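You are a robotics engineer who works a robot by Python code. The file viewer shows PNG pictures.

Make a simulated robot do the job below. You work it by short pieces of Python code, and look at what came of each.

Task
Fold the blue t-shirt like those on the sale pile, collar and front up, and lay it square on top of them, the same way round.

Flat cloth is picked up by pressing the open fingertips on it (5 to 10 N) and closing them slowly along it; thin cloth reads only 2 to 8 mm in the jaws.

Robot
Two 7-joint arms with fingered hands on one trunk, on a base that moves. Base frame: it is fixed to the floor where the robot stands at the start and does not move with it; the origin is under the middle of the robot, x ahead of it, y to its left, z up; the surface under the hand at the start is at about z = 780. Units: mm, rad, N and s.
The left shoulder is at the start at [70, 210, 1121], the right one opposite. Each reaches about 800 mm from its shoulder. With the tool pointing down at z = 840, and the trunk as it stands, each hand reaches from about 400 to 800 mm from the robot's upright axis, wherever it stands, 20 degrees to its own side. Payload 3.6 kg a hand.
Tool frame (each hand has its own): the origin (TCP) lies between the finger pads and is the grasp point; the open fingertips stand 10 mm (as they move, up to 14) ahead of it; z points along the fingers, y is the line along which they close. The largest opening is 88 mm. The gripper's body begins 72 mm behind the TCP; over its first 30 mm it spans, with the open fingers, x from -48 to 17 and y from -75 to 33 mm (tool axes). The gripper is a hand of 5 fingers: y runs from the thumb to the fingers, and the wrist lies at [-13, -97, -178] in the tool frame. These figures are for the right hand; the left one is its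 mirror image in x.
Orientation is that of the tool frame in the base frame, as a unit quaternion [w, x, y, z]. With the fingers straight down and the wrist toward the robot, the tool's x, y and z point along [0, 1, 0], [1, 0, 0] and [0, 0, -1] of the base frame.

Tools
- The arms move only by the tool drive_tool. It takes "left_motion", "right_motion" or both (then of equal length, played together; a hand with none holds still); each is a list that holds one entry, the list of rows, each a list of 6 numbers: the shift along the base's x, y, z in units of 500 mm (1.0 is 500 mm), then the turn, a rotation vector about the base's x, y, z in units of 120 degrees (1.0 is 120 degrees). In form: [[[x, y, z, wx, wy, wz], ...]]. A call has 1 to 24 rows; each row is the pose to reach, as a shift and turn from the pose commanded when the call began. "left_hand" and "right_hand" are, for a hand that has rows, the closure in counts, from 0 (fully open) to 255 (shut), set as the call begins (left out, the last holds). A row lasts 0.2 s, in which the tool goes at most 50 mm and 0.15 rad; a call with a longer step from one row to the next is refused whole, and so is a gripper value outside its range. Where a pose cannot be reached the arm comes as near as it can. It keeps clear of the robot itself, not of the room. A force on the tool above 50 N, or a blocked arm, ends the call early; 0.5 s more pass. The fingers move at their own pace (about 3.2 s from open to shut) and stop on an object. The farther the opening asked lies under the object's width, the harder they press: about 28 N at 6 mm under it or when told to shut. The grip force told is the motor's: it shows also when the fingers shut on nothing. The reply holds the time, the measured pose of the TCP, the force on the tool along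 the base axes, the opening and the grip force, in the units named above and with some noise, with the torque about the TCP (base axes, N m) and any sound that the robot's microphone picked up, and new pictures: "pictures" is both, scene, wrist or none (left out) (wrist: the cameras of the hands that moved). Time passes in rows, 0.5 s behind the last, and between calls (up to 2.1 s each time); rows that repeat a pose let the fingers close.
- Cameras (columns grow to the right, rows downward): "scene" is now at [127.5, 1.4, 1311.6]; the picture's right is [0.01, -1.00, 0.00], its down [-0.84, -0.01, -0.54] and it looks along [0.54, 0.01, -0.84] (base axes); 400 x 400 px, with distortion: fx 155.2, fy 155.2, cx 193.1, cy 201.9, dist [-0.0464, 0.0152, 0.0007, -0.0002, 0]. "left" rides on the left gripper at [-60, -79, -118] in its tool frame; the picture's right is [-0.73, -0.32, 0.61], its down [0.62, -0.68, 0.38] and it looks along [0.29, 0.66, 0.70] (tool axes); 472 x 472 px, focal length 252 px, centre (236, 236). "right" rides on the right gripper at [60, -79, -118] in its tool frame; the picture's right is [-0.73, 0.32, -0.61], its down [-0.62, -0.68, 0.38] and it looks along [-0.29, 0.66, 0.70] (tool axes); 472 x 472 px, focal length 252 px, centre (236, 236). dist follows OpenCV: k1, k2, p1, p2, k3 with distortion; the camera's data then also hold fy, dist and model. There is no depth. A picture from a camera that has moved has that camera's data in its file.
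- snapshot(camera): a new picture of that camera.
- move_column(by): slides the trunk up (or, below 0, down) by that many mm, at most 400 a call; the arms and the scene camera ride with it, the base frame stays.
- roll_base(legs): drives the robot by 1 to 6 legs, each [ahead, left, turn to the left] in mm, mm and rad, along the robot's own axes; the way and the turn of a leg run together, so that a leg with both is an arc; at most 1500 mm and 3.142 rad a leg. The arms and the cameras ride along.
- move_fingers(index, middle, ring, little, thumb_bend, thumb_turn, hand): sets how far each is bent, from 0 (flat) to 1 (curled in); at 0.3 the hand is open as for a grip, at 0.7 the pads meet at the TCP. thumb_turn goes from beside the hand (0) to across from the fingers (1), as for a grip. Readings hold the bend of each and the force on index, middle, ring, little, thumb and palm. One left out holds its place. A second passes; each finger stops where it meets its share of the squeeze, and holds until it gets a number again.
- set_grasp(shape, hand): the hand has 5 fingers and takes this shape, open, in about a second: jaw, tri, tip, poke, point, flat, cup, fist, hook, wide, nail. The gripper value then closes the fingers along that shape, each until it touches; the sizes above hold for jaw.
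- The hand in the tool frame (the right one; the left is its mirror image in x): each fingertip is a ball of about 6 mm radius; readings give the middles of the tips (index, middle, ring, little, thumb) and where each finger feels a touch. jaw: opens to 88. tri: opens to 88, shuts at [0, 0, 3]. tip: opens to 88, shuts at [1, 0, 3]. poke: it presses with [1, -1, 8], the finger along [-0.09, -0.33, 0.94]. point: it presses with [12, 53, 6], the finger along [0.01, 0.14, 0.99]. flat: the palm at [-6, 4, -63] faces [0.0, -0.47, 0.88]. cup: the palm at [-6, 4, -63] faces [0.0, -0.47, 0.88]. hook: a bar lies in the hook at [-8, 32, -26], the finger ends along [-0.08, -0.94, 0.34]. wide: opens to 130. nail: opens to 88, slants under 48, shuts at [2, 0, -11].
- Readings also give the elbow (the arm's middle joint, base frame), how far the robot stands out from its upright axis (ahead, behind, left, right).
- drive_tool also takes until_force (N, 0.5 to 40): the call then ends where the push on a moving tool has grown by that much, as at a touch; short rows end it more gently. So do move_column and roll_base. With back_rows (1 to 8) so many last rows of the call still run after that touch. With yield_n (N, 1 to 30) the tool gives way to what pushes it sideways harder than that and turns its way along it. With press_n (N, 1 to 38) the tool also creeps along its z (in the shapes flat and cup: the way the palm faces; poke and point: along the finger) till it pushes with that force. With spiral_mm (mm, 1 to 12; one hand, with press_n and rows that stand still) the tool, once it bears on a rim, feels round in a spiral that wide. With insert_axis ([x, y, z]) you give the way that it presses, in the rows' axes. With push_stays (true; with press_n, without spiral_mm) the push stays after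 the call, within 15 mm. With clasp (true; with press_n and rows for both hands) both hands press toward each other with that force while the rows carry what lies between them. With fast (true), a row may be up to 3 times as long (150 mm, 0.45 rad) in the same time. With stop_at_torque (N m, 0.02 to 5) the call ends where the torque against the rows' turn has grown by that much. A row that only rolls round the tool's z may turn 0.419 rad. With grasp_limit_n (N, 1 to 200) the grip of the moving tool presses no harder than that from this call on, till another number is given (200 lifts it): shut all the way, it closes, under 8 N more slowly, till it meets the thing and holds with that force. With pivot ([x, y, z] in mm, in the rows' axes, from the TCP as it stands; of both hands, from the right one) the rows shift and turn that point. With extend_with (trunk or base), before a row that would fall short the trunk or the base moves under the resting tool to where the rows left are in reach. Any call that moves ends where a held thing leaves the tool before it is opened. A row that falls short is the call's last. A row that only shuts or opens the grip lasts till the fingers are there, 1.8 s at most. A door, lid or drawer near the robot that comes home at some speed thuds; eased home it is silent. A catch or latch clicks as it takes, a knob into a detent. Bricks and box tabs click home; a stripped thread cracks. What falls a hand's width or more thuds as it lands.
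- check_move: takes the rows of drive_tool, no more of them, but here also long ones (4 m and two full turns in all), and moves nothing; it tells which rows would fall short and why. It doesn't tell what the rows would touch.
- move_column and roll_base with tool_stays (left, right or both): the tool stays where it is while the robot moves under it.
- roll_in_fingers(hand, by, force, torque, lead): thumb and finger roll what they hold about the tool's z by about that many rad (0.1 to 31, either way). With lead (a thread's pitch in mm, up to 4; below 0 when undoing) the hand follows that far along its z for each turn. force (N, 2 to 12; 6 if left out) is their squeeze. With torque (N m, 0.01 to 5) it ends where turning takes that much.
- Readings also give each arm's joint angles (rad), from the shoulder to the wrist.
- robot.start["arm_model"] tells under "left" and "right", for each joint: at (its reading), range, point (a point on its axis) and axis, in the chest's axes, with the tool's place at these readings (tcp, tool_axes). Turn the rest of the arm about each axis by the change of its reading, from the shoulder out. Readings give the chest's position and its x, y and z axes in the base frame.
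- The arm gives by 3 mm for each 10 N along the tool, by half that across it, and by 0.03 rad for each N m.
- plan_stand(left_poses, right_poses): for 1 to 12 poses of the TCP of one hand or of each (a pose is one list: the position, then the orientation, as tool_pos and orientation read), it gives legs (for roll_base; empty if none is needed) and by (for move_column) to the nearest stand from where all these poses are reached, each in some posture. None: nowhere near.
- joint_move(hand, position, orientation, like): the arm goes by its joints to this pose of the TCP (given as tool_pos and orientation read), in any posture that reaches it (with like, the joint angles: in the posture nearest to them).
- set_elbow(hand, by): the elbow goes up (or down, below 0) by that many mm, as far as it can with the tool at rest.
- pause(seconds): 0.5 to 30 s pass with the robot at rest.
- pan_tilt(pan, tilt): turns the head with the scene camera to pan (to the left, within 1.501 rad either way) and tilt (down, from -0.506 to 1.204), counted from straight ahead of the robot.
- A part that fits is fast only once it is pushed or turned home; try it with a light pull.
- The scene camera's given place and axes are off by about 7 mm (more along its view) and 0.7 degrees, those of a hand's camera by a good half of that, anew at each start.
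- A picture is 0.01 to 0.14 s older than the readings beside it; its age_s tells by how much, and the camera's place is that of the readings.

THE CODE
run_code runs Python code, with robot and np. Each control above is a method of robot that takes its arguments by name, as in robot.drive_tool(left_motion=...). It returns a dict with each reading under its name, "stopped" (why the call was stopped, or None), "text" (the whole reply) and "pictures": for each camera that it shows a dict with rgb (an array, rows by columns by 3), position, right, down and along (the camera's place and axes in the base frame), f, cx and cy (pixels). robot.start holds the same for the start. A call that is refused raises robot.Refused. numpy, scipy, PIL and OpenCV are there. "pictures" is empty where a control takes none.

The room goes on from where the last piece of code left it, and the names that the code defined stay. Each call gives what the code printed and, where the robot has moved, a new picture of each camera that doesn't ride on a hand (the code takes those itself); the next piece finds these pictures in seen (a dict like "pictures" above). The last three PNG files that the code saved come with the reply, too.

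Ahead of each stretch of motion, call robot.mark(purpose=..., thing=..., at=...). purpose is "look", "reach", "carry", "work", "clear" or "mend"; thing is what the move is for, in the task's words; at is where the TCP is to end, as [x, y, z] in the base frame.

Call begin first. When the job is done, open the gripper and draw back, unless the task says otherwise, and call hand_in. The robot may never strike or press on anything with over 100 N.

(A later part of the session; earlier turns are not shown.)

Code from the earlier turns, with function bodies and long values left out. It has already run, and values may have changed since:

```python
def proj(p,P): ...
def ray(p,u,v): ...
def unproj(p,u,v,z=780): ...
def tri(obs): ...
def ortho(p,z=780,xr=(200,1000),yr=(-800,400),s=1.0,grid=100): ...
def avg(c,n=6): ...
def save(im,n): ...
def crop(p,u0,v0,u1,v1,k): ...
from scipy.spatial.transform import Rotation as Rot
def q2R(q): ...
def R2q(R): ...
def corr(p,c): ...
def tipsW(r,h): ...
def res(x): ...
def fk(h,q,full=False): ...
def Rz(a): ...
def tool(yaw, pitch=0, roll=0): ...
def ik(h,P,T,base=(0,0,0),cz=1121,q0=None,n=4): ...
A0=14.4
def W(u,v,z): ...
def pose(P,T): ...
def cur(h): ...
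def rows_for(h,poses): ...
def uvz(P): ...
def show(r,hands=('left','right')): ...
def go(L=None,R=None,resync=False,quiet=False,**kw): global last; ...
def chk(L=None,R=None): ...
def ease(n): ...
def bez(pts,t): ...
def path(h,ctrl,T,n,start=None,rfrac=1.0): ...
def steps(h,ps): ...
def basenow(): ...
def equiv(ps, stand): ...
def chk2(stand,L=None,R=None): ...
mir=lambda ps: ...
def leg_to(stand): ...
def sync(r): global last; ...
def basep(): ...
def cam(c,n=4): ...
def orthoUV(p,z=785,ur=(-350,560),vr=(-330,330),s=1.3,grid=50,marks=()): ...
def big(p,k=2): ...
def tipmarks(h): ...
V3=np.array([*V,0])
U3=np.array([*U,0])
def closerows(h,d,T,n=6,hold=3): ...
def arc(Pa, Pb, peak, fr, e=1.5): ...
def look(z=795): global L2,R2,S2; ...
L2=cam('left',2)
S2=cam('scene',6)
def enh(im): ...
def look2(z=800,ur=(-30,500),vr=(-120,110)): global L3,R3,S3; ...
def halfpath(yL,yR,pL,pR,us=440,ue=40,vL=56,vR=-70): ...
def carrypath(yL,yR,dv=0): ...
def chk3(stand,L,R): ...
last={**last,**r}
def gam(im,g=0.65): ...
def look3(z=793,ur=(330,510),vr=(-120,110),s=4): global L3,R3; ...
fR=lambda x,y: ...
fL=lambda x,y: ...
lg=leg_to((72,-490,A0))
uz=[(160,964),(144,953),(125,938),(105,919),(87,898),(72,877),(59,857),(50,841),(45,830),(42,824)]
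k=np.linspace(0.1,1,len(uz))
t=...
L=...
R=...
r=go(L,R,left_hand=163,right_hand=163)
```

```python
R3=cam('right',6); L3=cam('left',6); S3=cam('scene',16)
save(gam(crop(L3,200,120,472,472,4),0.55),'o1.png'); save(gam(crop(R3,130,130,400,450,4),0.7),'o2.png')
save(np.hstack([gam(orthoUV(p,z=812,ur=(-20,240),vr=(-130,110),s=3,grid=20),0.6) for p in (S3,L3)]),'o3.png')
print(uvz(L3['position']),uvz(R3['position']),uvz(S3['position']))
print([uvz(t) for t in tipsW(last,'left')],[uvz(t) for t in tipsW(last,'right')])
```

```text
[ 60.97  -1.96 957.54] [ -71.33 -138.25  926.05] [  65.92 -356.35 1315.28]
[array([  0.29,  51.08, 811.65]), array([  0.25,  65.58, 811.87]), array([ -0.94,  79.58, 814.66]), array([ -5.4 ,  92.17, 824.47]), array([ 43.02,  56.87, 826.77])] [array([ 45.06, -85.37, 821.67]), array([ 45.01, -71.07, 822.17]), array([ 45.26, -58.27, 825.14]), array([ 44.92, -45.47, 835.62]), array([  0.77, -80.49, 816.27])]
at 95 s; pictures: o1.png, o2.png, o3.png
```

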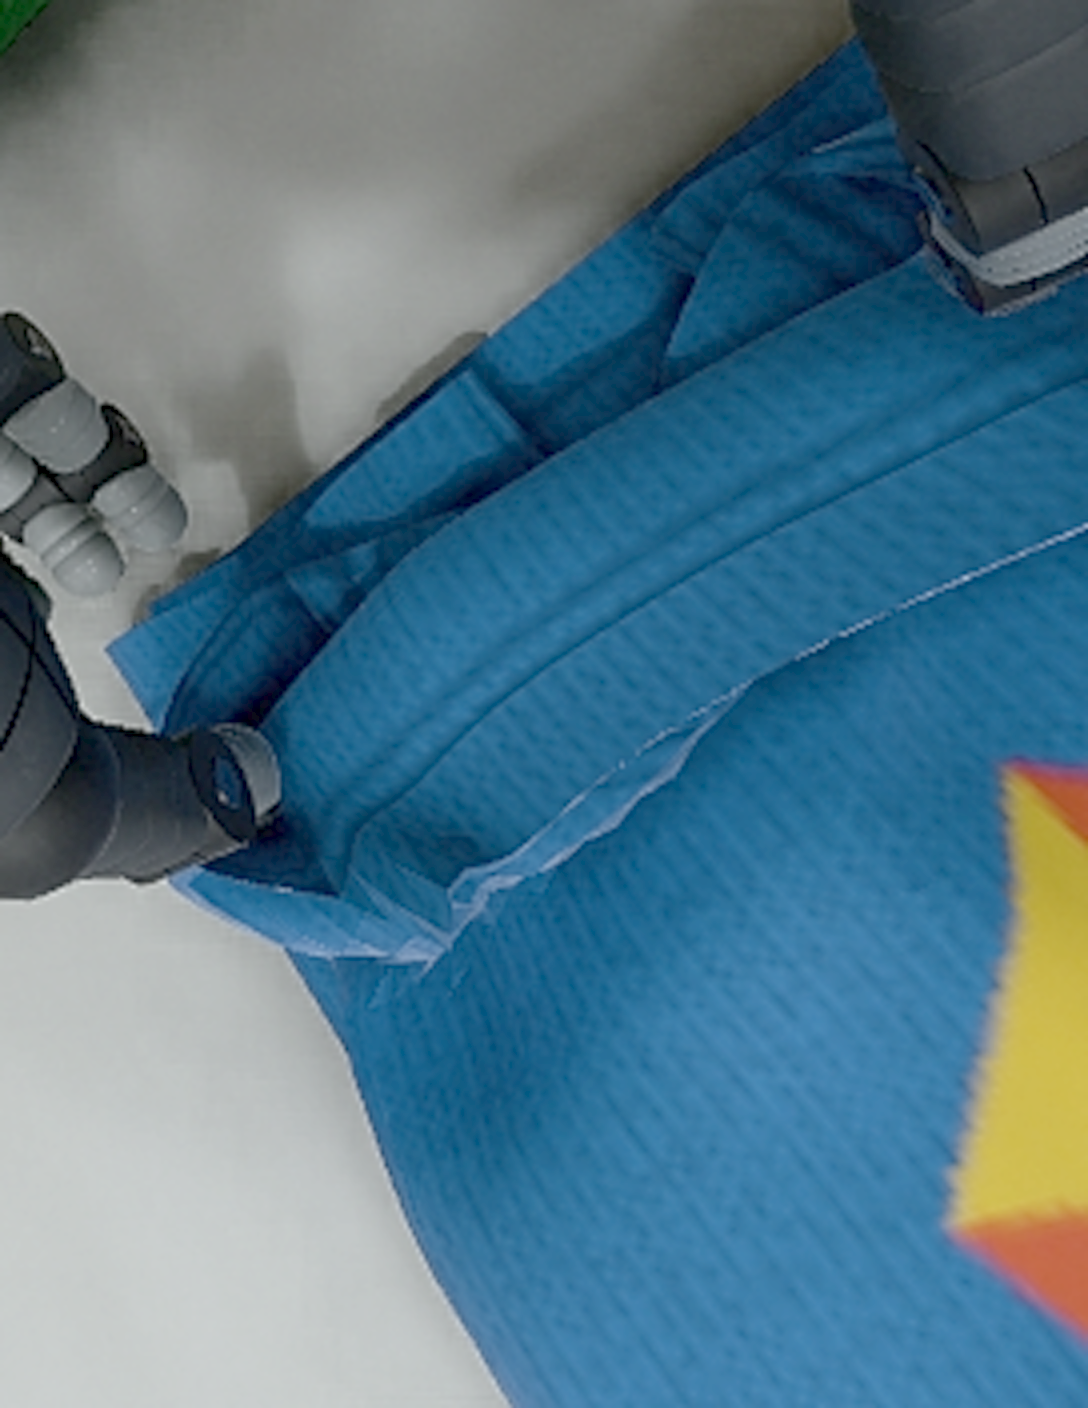

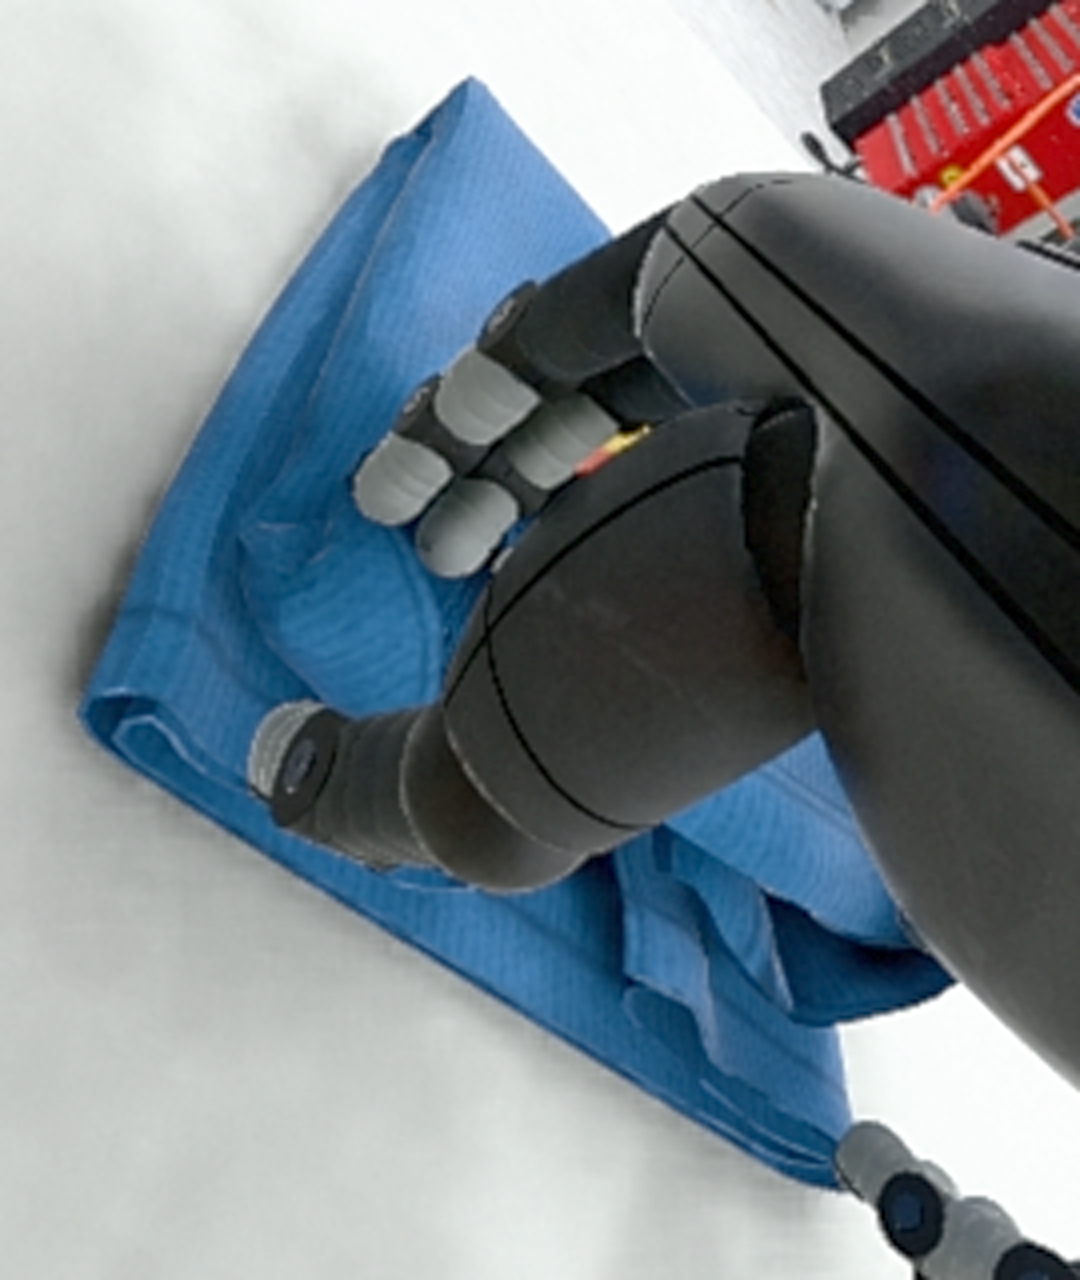

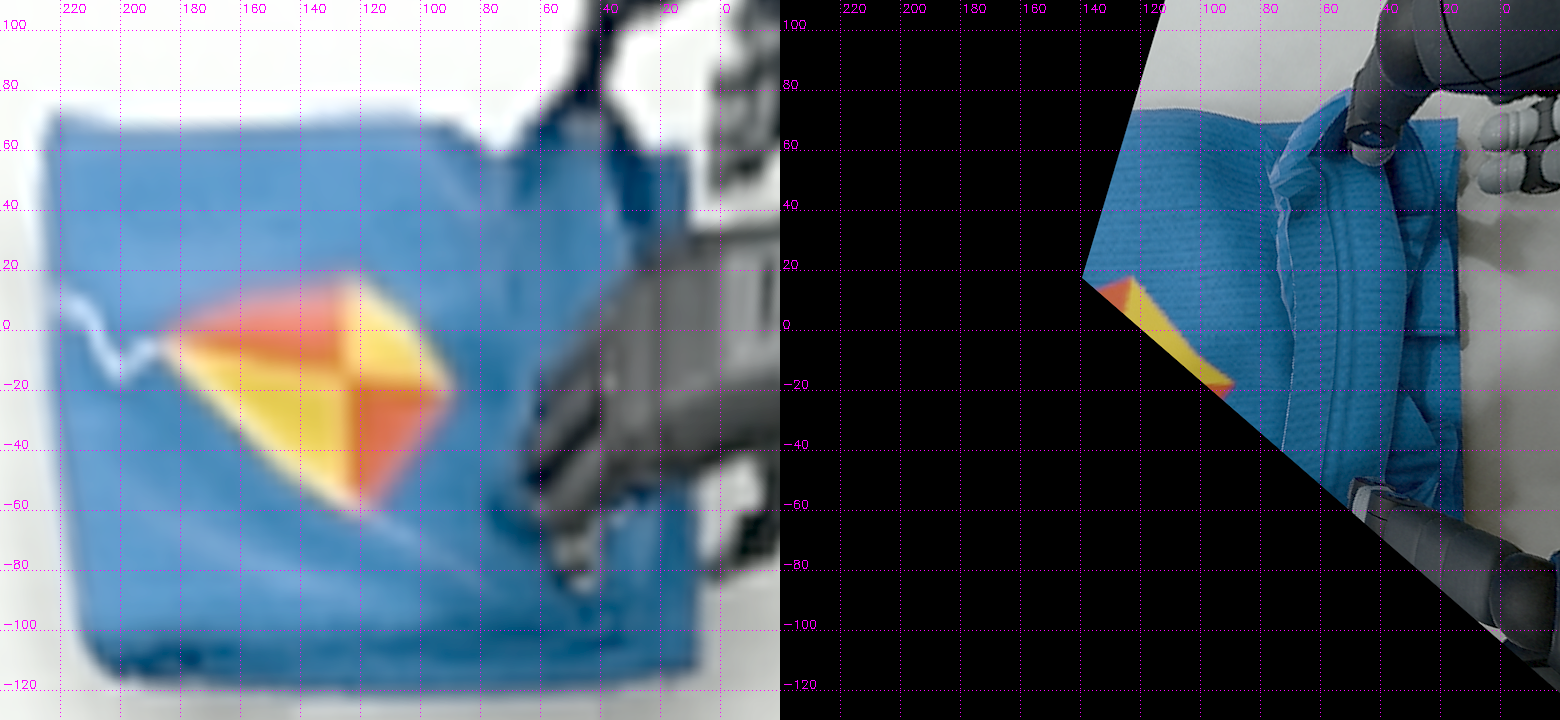

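```python
robot.mark(purpose='work',thing='blue t-shirt: stroke the collar flat',at=[float(a) for a in W(-26,46,820)])
TLs,TRs=tool(A0-90,10),tool(A0+90,-10)
# opening ~46: tips at +-29.5; trailing tip lies 28.5 behind the TCP, its underside 14 below it
L=path('left',[W(30,52,850),W(58,46,850),W(58,46,822)],TLs,8); R=path('right',[W(30,-76,850),W(55,-66,850),W(55,-66,822)],TRs,8)
sw=[(56,817),(50,816.5),(41,816.5),(31,817),(20,818),(9,818.5),(-2,819),(-13,819),(-24,819.5),(-32,822),(-34,834),(-28,852)]
L+=[(W(u+2,46,z),TLs) for u,z in sw]; R+=[(W(u-2,-66,z+0.5),TRs) for u,z in sw]
L+=[(W(-10,50,872),tool(A0-90,5))]; R+=[(W(-14,-70,872),tool(A0+90,-5))]
t=robot.check_move(left_motion=rows_for('left',L),right_motion=rows_for('right',R))['text']; print(t.split('\n')[0][:300],steps('left',L),steps('right',R))
def look4(z=810,ur=(-60,250),vr=(-140,110),s=2.2):
    global L3,R3,S3
    L3,R3,S3=cam('left',3),cam('right',3),cam('scene',12)
    save(gam(np.hstack([big(L3),big(R3)]),0.75),'o1.png')
    mk=tipmarks('left')+tipmarks('right')
    save(gam(np.hstack([orthoUV(p,z=z,ur=ur,vr=vr,s=s,grid=20,marks=mk) for p in (S3,L3,R3)]),0.75),'o2.png')
if 'every row' in t:
    r=go(L,R,left_hand=122,right_hand=122); look4()
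```

```text
every row is in reach (np.float64(25.922962793631424), np.float64(0.08726646259971645)) (np.float64(25.539185578244282), np.float64(0.08726646259971645))
t 99.7 stopped None
left uvz [ -9.84  48.92 872.3 ] F [-0.5, -1.4, 0.6] gap 44.8 grip 0.1 ff [0.1, 0.0, 0.0, 0.1, 0.0, 0.1]
right uvz [-14.24 -69.72 872.2 ] F [1.1, -1.6, 1.4] gap 45.1 grip 0.1 ff [0.0, 0.0, 0.1, 0.1, 0.1, 0.1]
at 100 s; pictures: scene, o1.png
```

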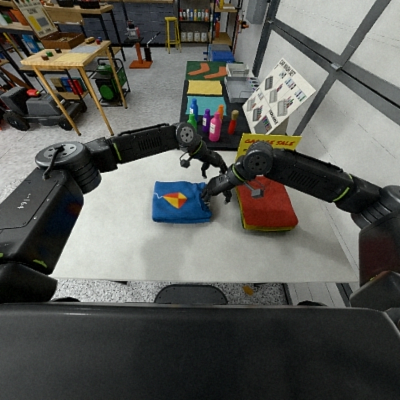

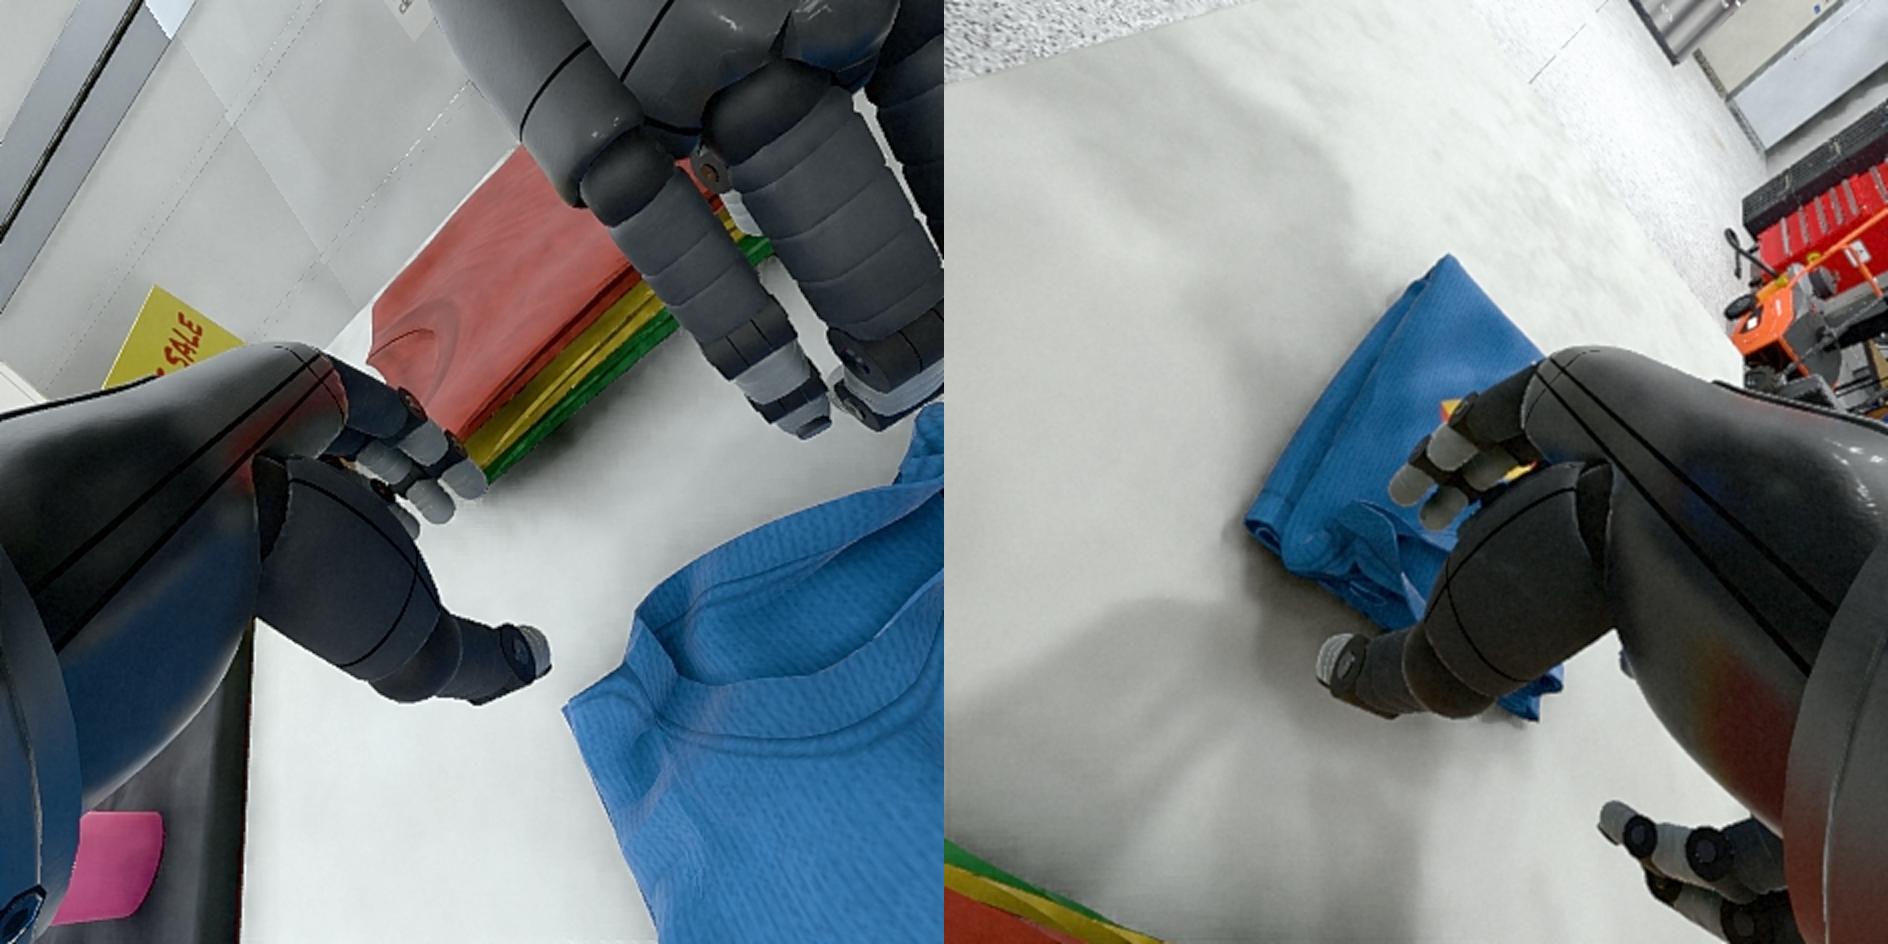

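```python
R3=cam('right',8);S3=cam('scene',16)
save(gam(np.hstack([orthoUV(p,z=808,ur=(-50,130),vr=(-140,110),s=3,grid=20) for p in (S3,L3,R3)]),0.7),'o2.png')
save(gam(crop(R3,130,220,330,380,7),0.65),'o1.png'); save(gam(crop(S3,145,170,230,230,14),0.7),'o3.png')
```

```text
at 100 s; pictures: o2.png, o1.png, o3.png
```

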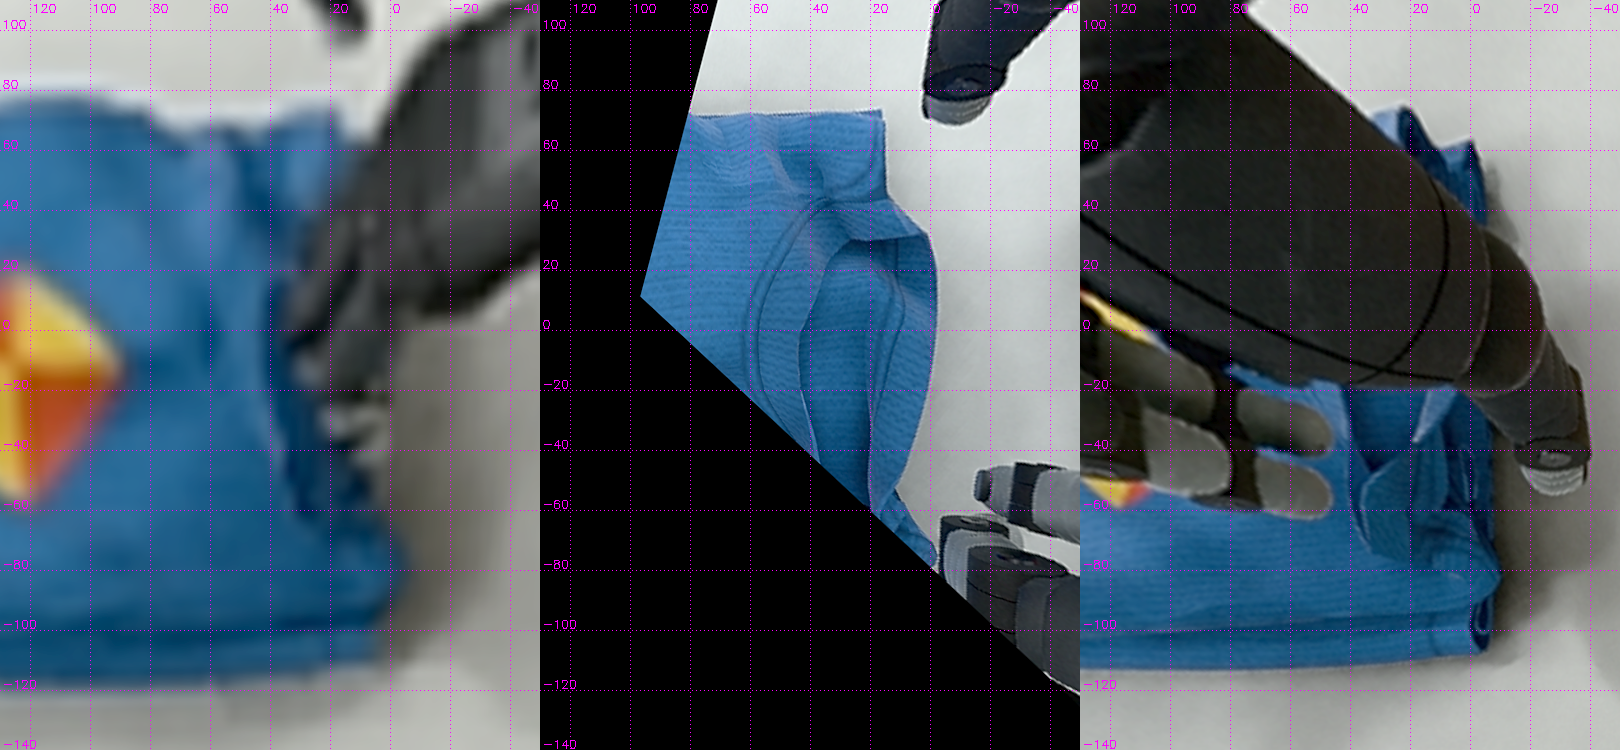

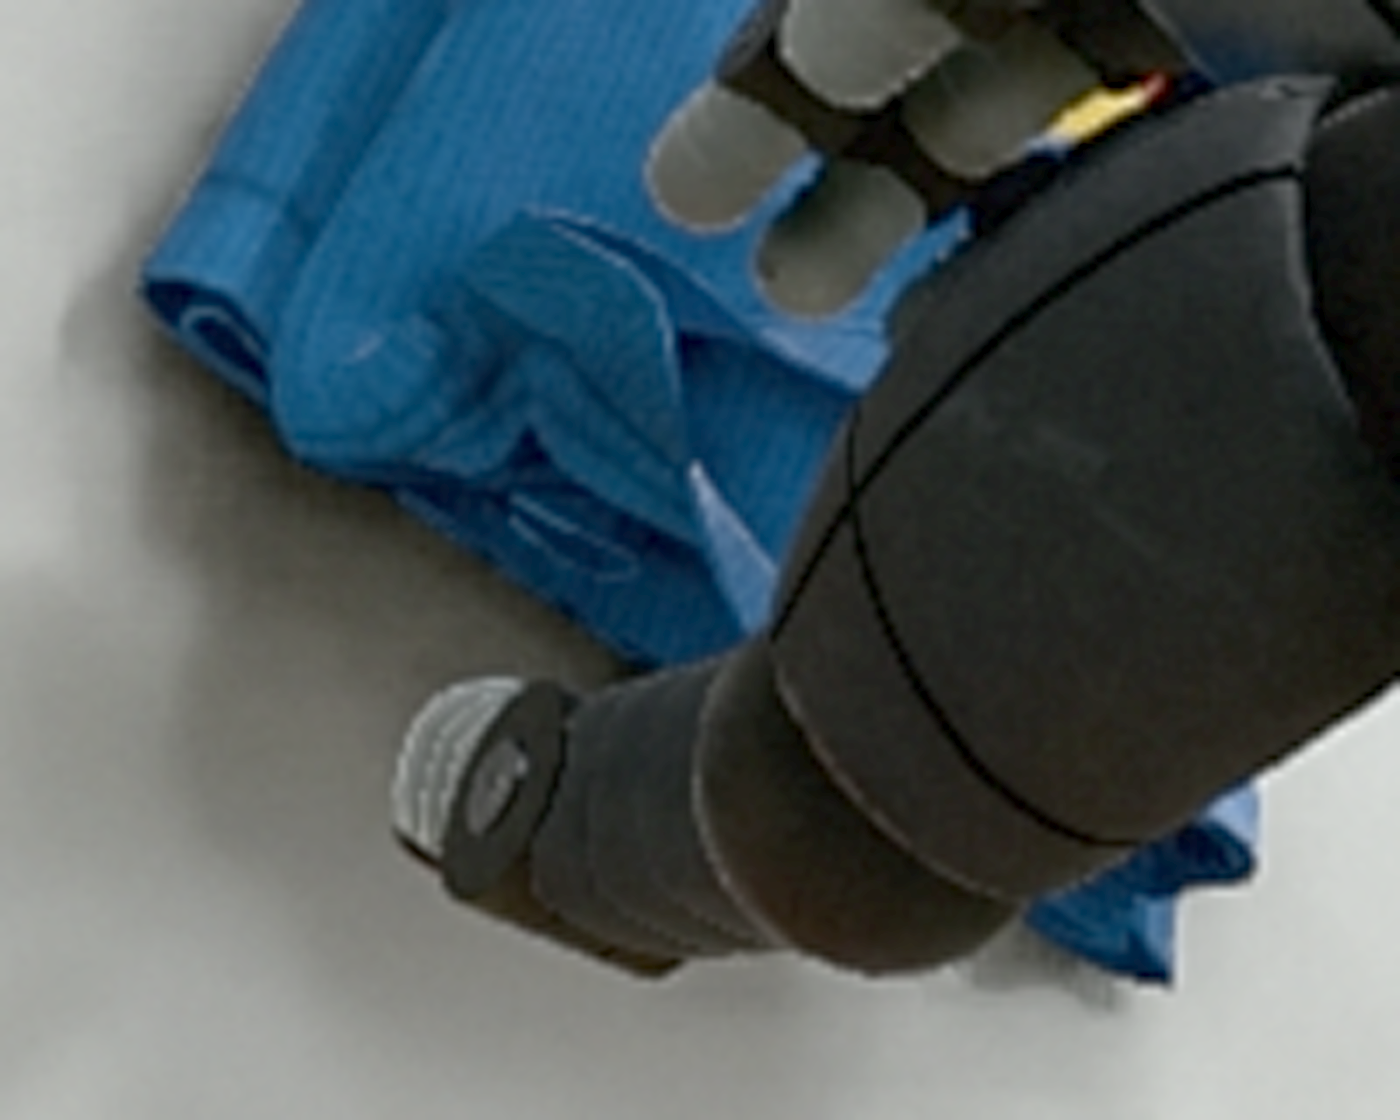

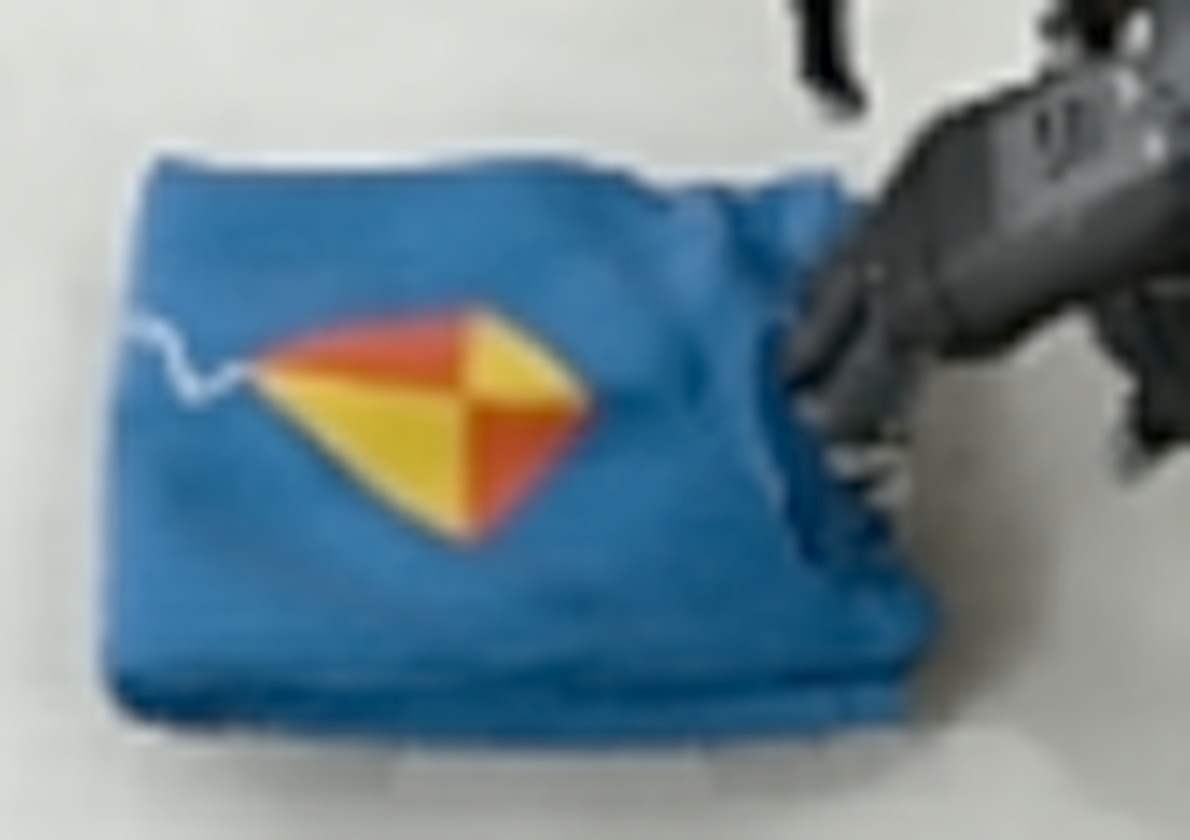

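```python
def rot2(a): return np.array([[np.cos(a),np.sin(a)],[-np.sin(a),np.cos(a)]])
def make_at(cL,cR,TL0,TR0):
    cL,cR=np.array(cL,float),np.array(cR,float); c=(cL+cR)/2
    def at(m,deg,z,tilt=0):
        M=rot2(np.radians(deg)); Q=Rz(deg)@Rot.from_rotvec(np.radians(tilt)*V3).as_matrix()
        return (W(*(np.array(m,float)+M@(cL-c)),z),Q@TL0),(W(*(np.array(m,float)+M@(cR-c)),z),Q@TR0)
    return at,c
def split(S): return [s[0] for s in S],[s[1] for s in S]
def chk4(L,R):
    t=robot.check_move(left_motion=rows_for('left',L),right_motion=rows_for('right',R))['text']
    return [l.split('; ')[0].replace('hand would fall short','').replace('(1 is at the shoulder)','')+'; '+l.split('; ')[1] if 'short' in l else l for l in t.split('\n') if 'fingertips' not in l]
print(Rot.from_rotvec(np.radians(20)*V3).as_matrix()@U3)
for yL,yR in ((-105,0),(-105,-10),(-100,-20),(-115,-15),(-120,-20)):
    at,c=make_at((33,58),(24,-84),tool(A0+yL),tool(A0+yR))
    S=[at(c,0,845),at(c,0,795),at(c+[25,0],0,880),at(c+[75,0],0,970),at(c+[100,0],10,1060),at((20,-60),40,1075),at((-120,-100),70,1075),at((-203,-110),90,1070),at((-203,-50),90,1000),at((-203,20),90,925),at((-203,58),90,855),at((-203,90),90,870)]
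    print(yL,yR,chk4(*split(S)))
```

```text
[-0.23  0.91  0.34]
-105 0 ['right : row 8 (row 8: joint 3, 6 at its end ; short by 31.0 mm and 0.122 rad']
-105 -10 ['right : row 8 (row 8: joint 3, 6 at its end ; short by 21.0 mm and 0.07 rad']
-100 -20 ['right : row 8 (row 8: joint 6 at its end ; short by 17.0 mm and 0.07 rad']
-115 -15 ['right : row 8 (row 8: joint 1, 3, 6 at its end ; short by 18.0 mm and 0.07 rad']
-120 -20 ['right : row 8 (row 8: joint 6 at its end ; short by 17.0 mm and 0.07 rad']
at 100 s; pictures: scene
```

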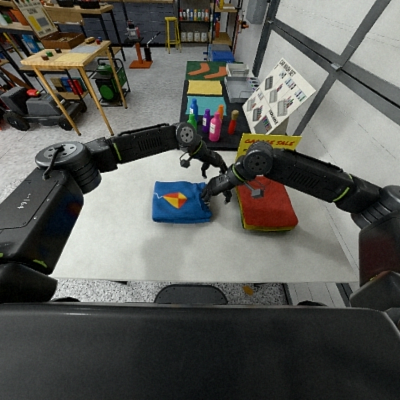

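```python
TLc,TRc=tool(A0-105,0.5),tool(A0-5,0.5)
at,c=make_at((33,58),(24,-84),TLc,TRc)
for tl in (-15,-25,-35):
    S=[at(c,0,845),at(c,0,795),at(c+[25,0],0,880,tl*.3),at(c+[75,0],0,970,tl*.6),at(c+[100,0],10,1060,tl),at((20,-60),40,1075,tl),at((-120,-100),70,1075,tl),at((-203,-110),90,1070,tl),at((-203,-50),90,1000,tl),at((-203,20),90,925,tl*.5),at((-203,58),90,855),at((-203,90),90,870)]
    print(tl,chk4(*split(S)))
L=path('left',[W(20,58,872),W(29,58,845)],TLc,14); R=path('right',[W(15,-98,878),W(24,-98,845)],TRc,14)
t=robot.check_move(left_motion=rows_for('left',L),right_motion=rows_for('right',R))['text']; print(t.split('\n')[0][:300],steps('left',L),steps('right',R))
if 'every row' in t:
    robot.mark(purpose='reach',thing='folded blue t-shirt, both corners at the collar end',at=[float(a) for a in W(29,58,794)])
    r=go(L,R,left_hand=163,right_hand=168); look4(z=802,ur=(-40,130),s=3)
```

```text
-15 ['right : row 8 (row 8: joint 6 at its end ; short by 6.0 mm and 0.017 rad']
-25 ['left : row 8, 9 (row 8: the arm would meet the other arm; short by 80.0 mm and 0.314 rad', 'right : row 7, 8, 9 (row 7: joint 4 at its end ; short by 154.0 mm and 0.506 rad']
-35 ['left : row 7, 8, 9, 10 (row 7: the arm would meet the other arm; short by 19.0 mm and 0.07 rad', 'right : row 6, 7, 8, 9, 10 (row 6: joint 4 at its end ; short by 8.0 mm and 0.035 rad']
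every row is in reach (np.float64(4.626219562318992), np.float64(0.024298811771430416)) (np.float64(5.475976154637149), np.float64(0.14762464961371063))
t 104.0 stopped None
left uvz [ 28.45  57.42 844.5 ] F [-0.5, -1.6, 0.7] gap 30.7 grip 0.1 ff [0.0, 0.1, 0.2, 0.1, 0.0, 0.0]
right uvz [ 23.66 -97.87 845.6 ] F [0.3, 0.6, 0.2] gap 29.8 grip 0.0 ff [0.0, 0.1, 0.0, 0.1, 0.0, 0.1]
at 104 s; pictures: scene, o1.png, o2.png
```

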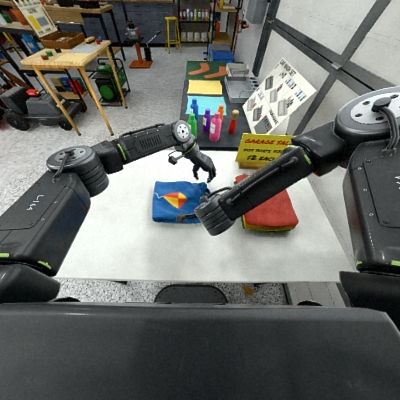

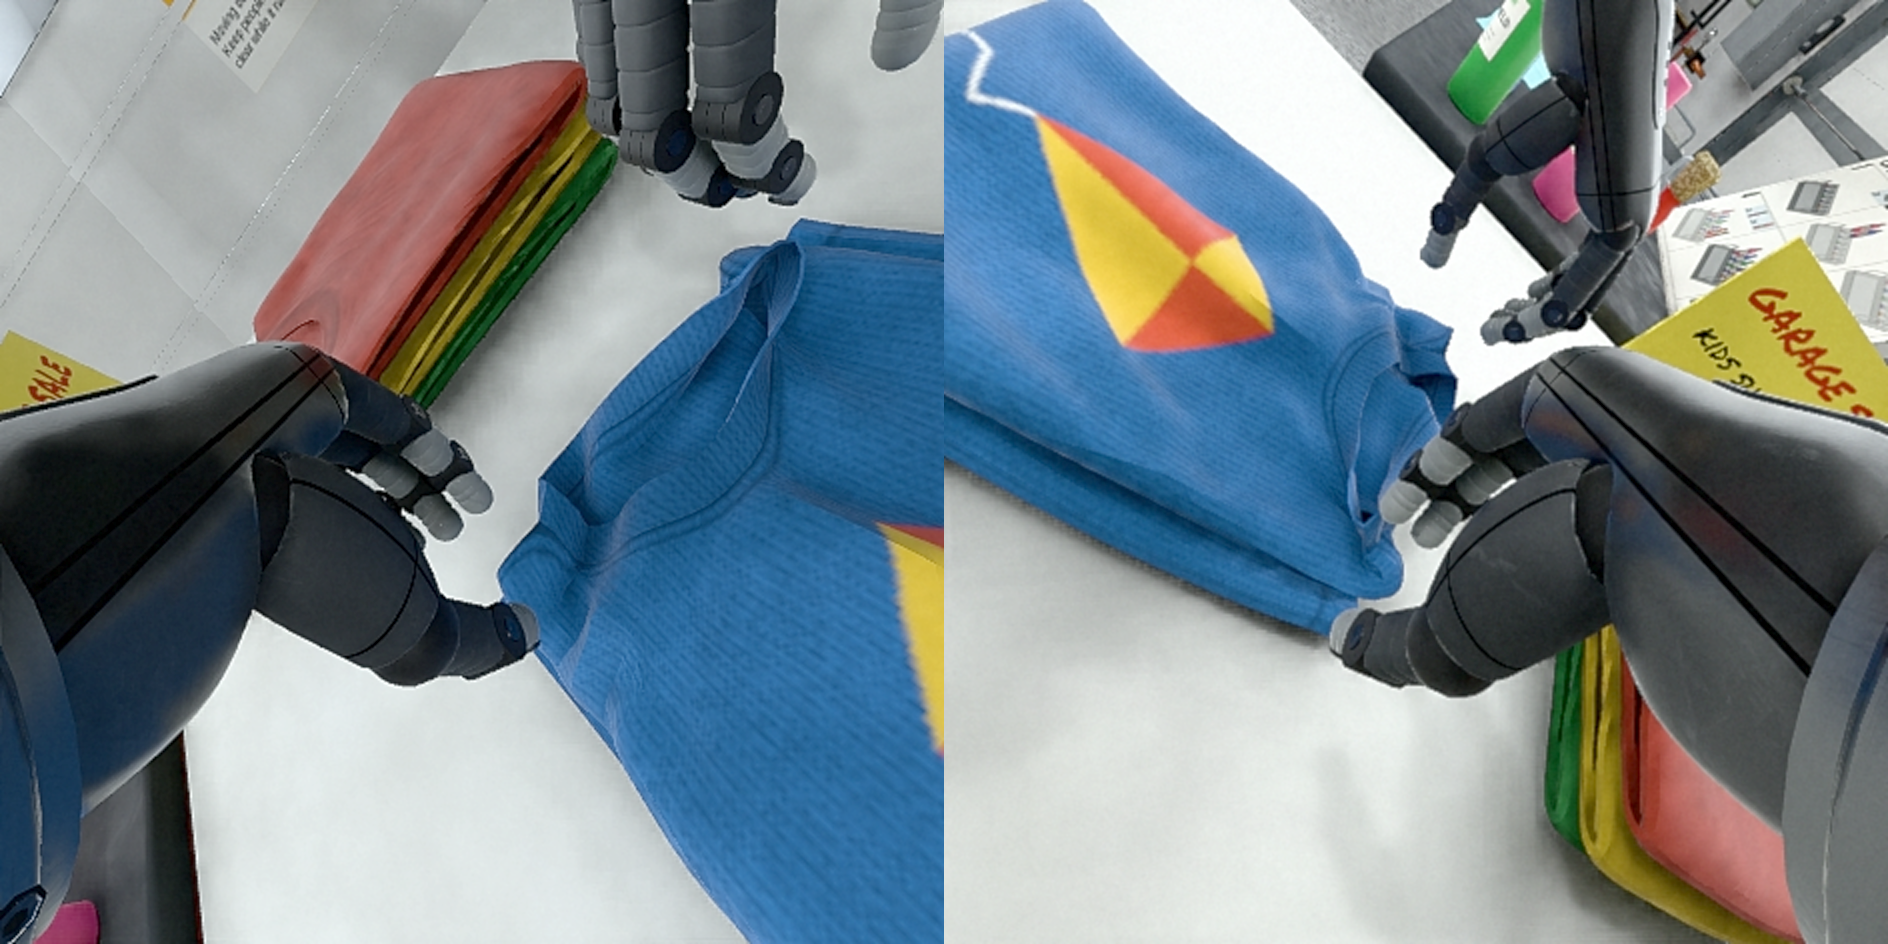

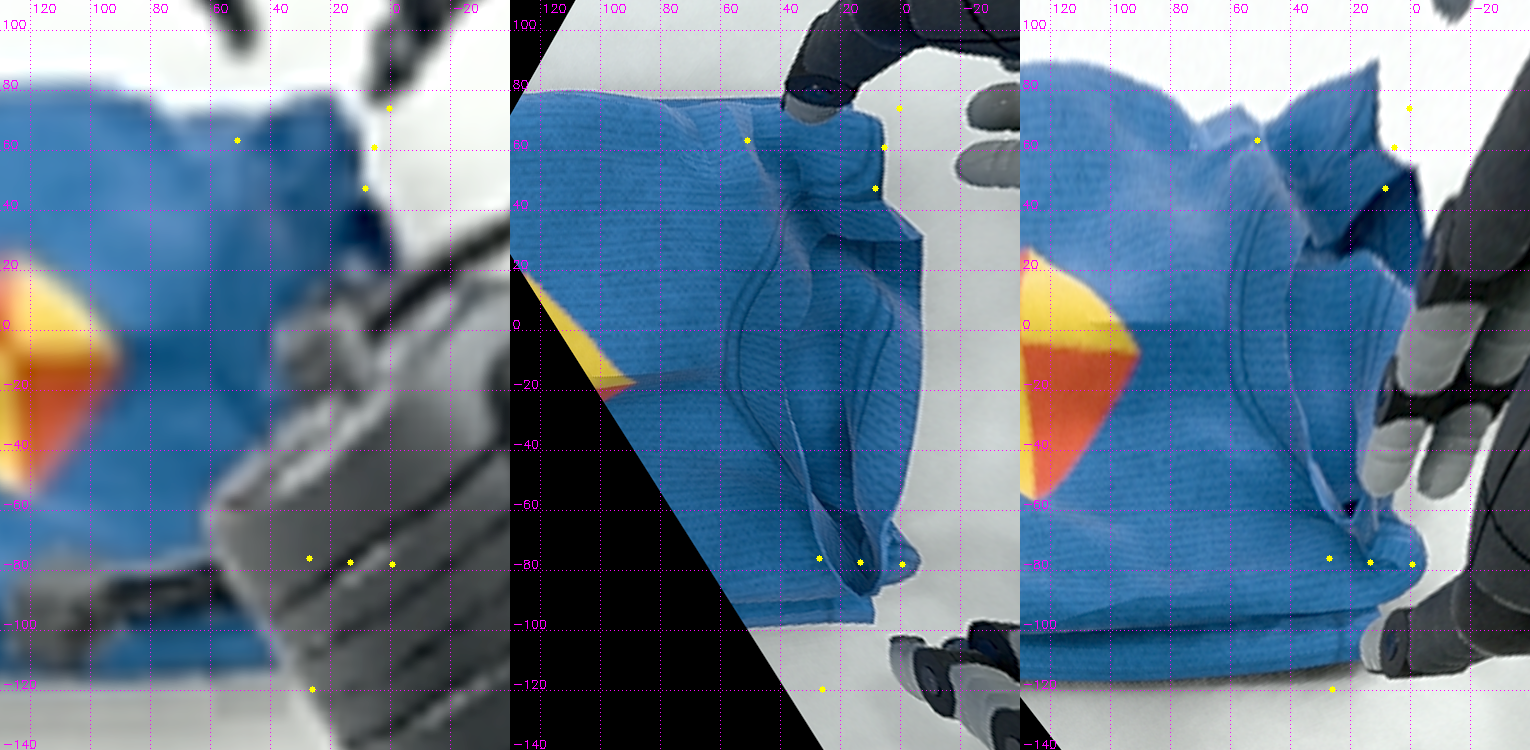

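```python
TLc,TRc=tool(A0-105,-5),tool(A0-5,6)
PL,PR=W(23.5,60,799),W(48,-92,799)
r=go(path('left',[PL+[0,0,22],PL],TLc,6),path('right',[PR+[0,0,30],PR],TRc,6),left_hand=158,right_hand=156)
r=go([(PL-[0,0,1.5],TLc)]*5,[(PR-[0,0,1.5],TRc)]*5,press_n=6)
print(r['left_mean force'],r['right_mean force'],r['left_fingertips'],r['right_fingertips'],r['left_wrist_torque'],r['right_wrist_torque'])
print([uvz(t) for t in tipsW(last,'left')],[uvz(t) for t in tipsW(last,'right')])
look4(z=795,ur=(-40,130),s=3)
```

```text
t 106.6 stopped None
left uvz [ 23.54  59.66 798.6 ] F [-0.3, -2.1, 1.4] gap 32.6 grip 0.1 ff [0.0, 0.0, 0.0, 0.1, 0.0, 0.0]
right uvz [ 47.39 -92.18 799.6 ] F [0.6, 1.4, 0.5] gap 33.6 grip 0.2 ff [0.1, 0.0, 0.1, 0.0, 0.1, 0.0]
t 108.3 stopped None
left uvz [ 24.17  58.8  794.7 ] F [0.0, -2.4, 2.5] gap 33.0 grip 0.0 ff [0.0, 0.0, 0.1, 0.0, 0.0, 0.0]
right uvz [ 47.8  -91.35 795.6 ] F [-1.3, 1.2, 5.5] gap 32.0 grip 0.0 ff [0.1, 0.0, 0.0, 0.0, 0.0, 0.0]
[-0.05, -1.86, 2.13] [-0.72, 0.91, 3.96] [[-5.0, 23.2, 2.9], [9.3, 21.6, 3.5], [23.0, 23.2, 0.2], [36.3, 25.2, -10.7], [0.8, -22.9, 3.2]] [[4.8, 22.6, 3.6], [-9.2, 22.5, 2.8], [-22.7, 23.5, 0.1], [-36.0, 25.1, -10.2], [0.1, -24.5, 3.1]] [0.47, -0.02, 0.04] [-0.13, -0.13, -0.04]
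[array([  3.42,  48.  , 789.74]), array([  1.29,  62.24, 789.25]), array([ -4.11,  74.98, 792.36]), array([-10.45,  87.07, 803.  ]), array([ 46.26,  65.58, 793.57])] [array([ 50.55, -68.16, 794.54]), array([ 36.63, -69.58, 795.35]), array([ 23.13, -70.09, 798.17]), array([  9.86, -70.83, 808.62]), array([  50.01, -115.25,  789.78])]
at 108 s; pictures: scene, o1.png, o2.png
```

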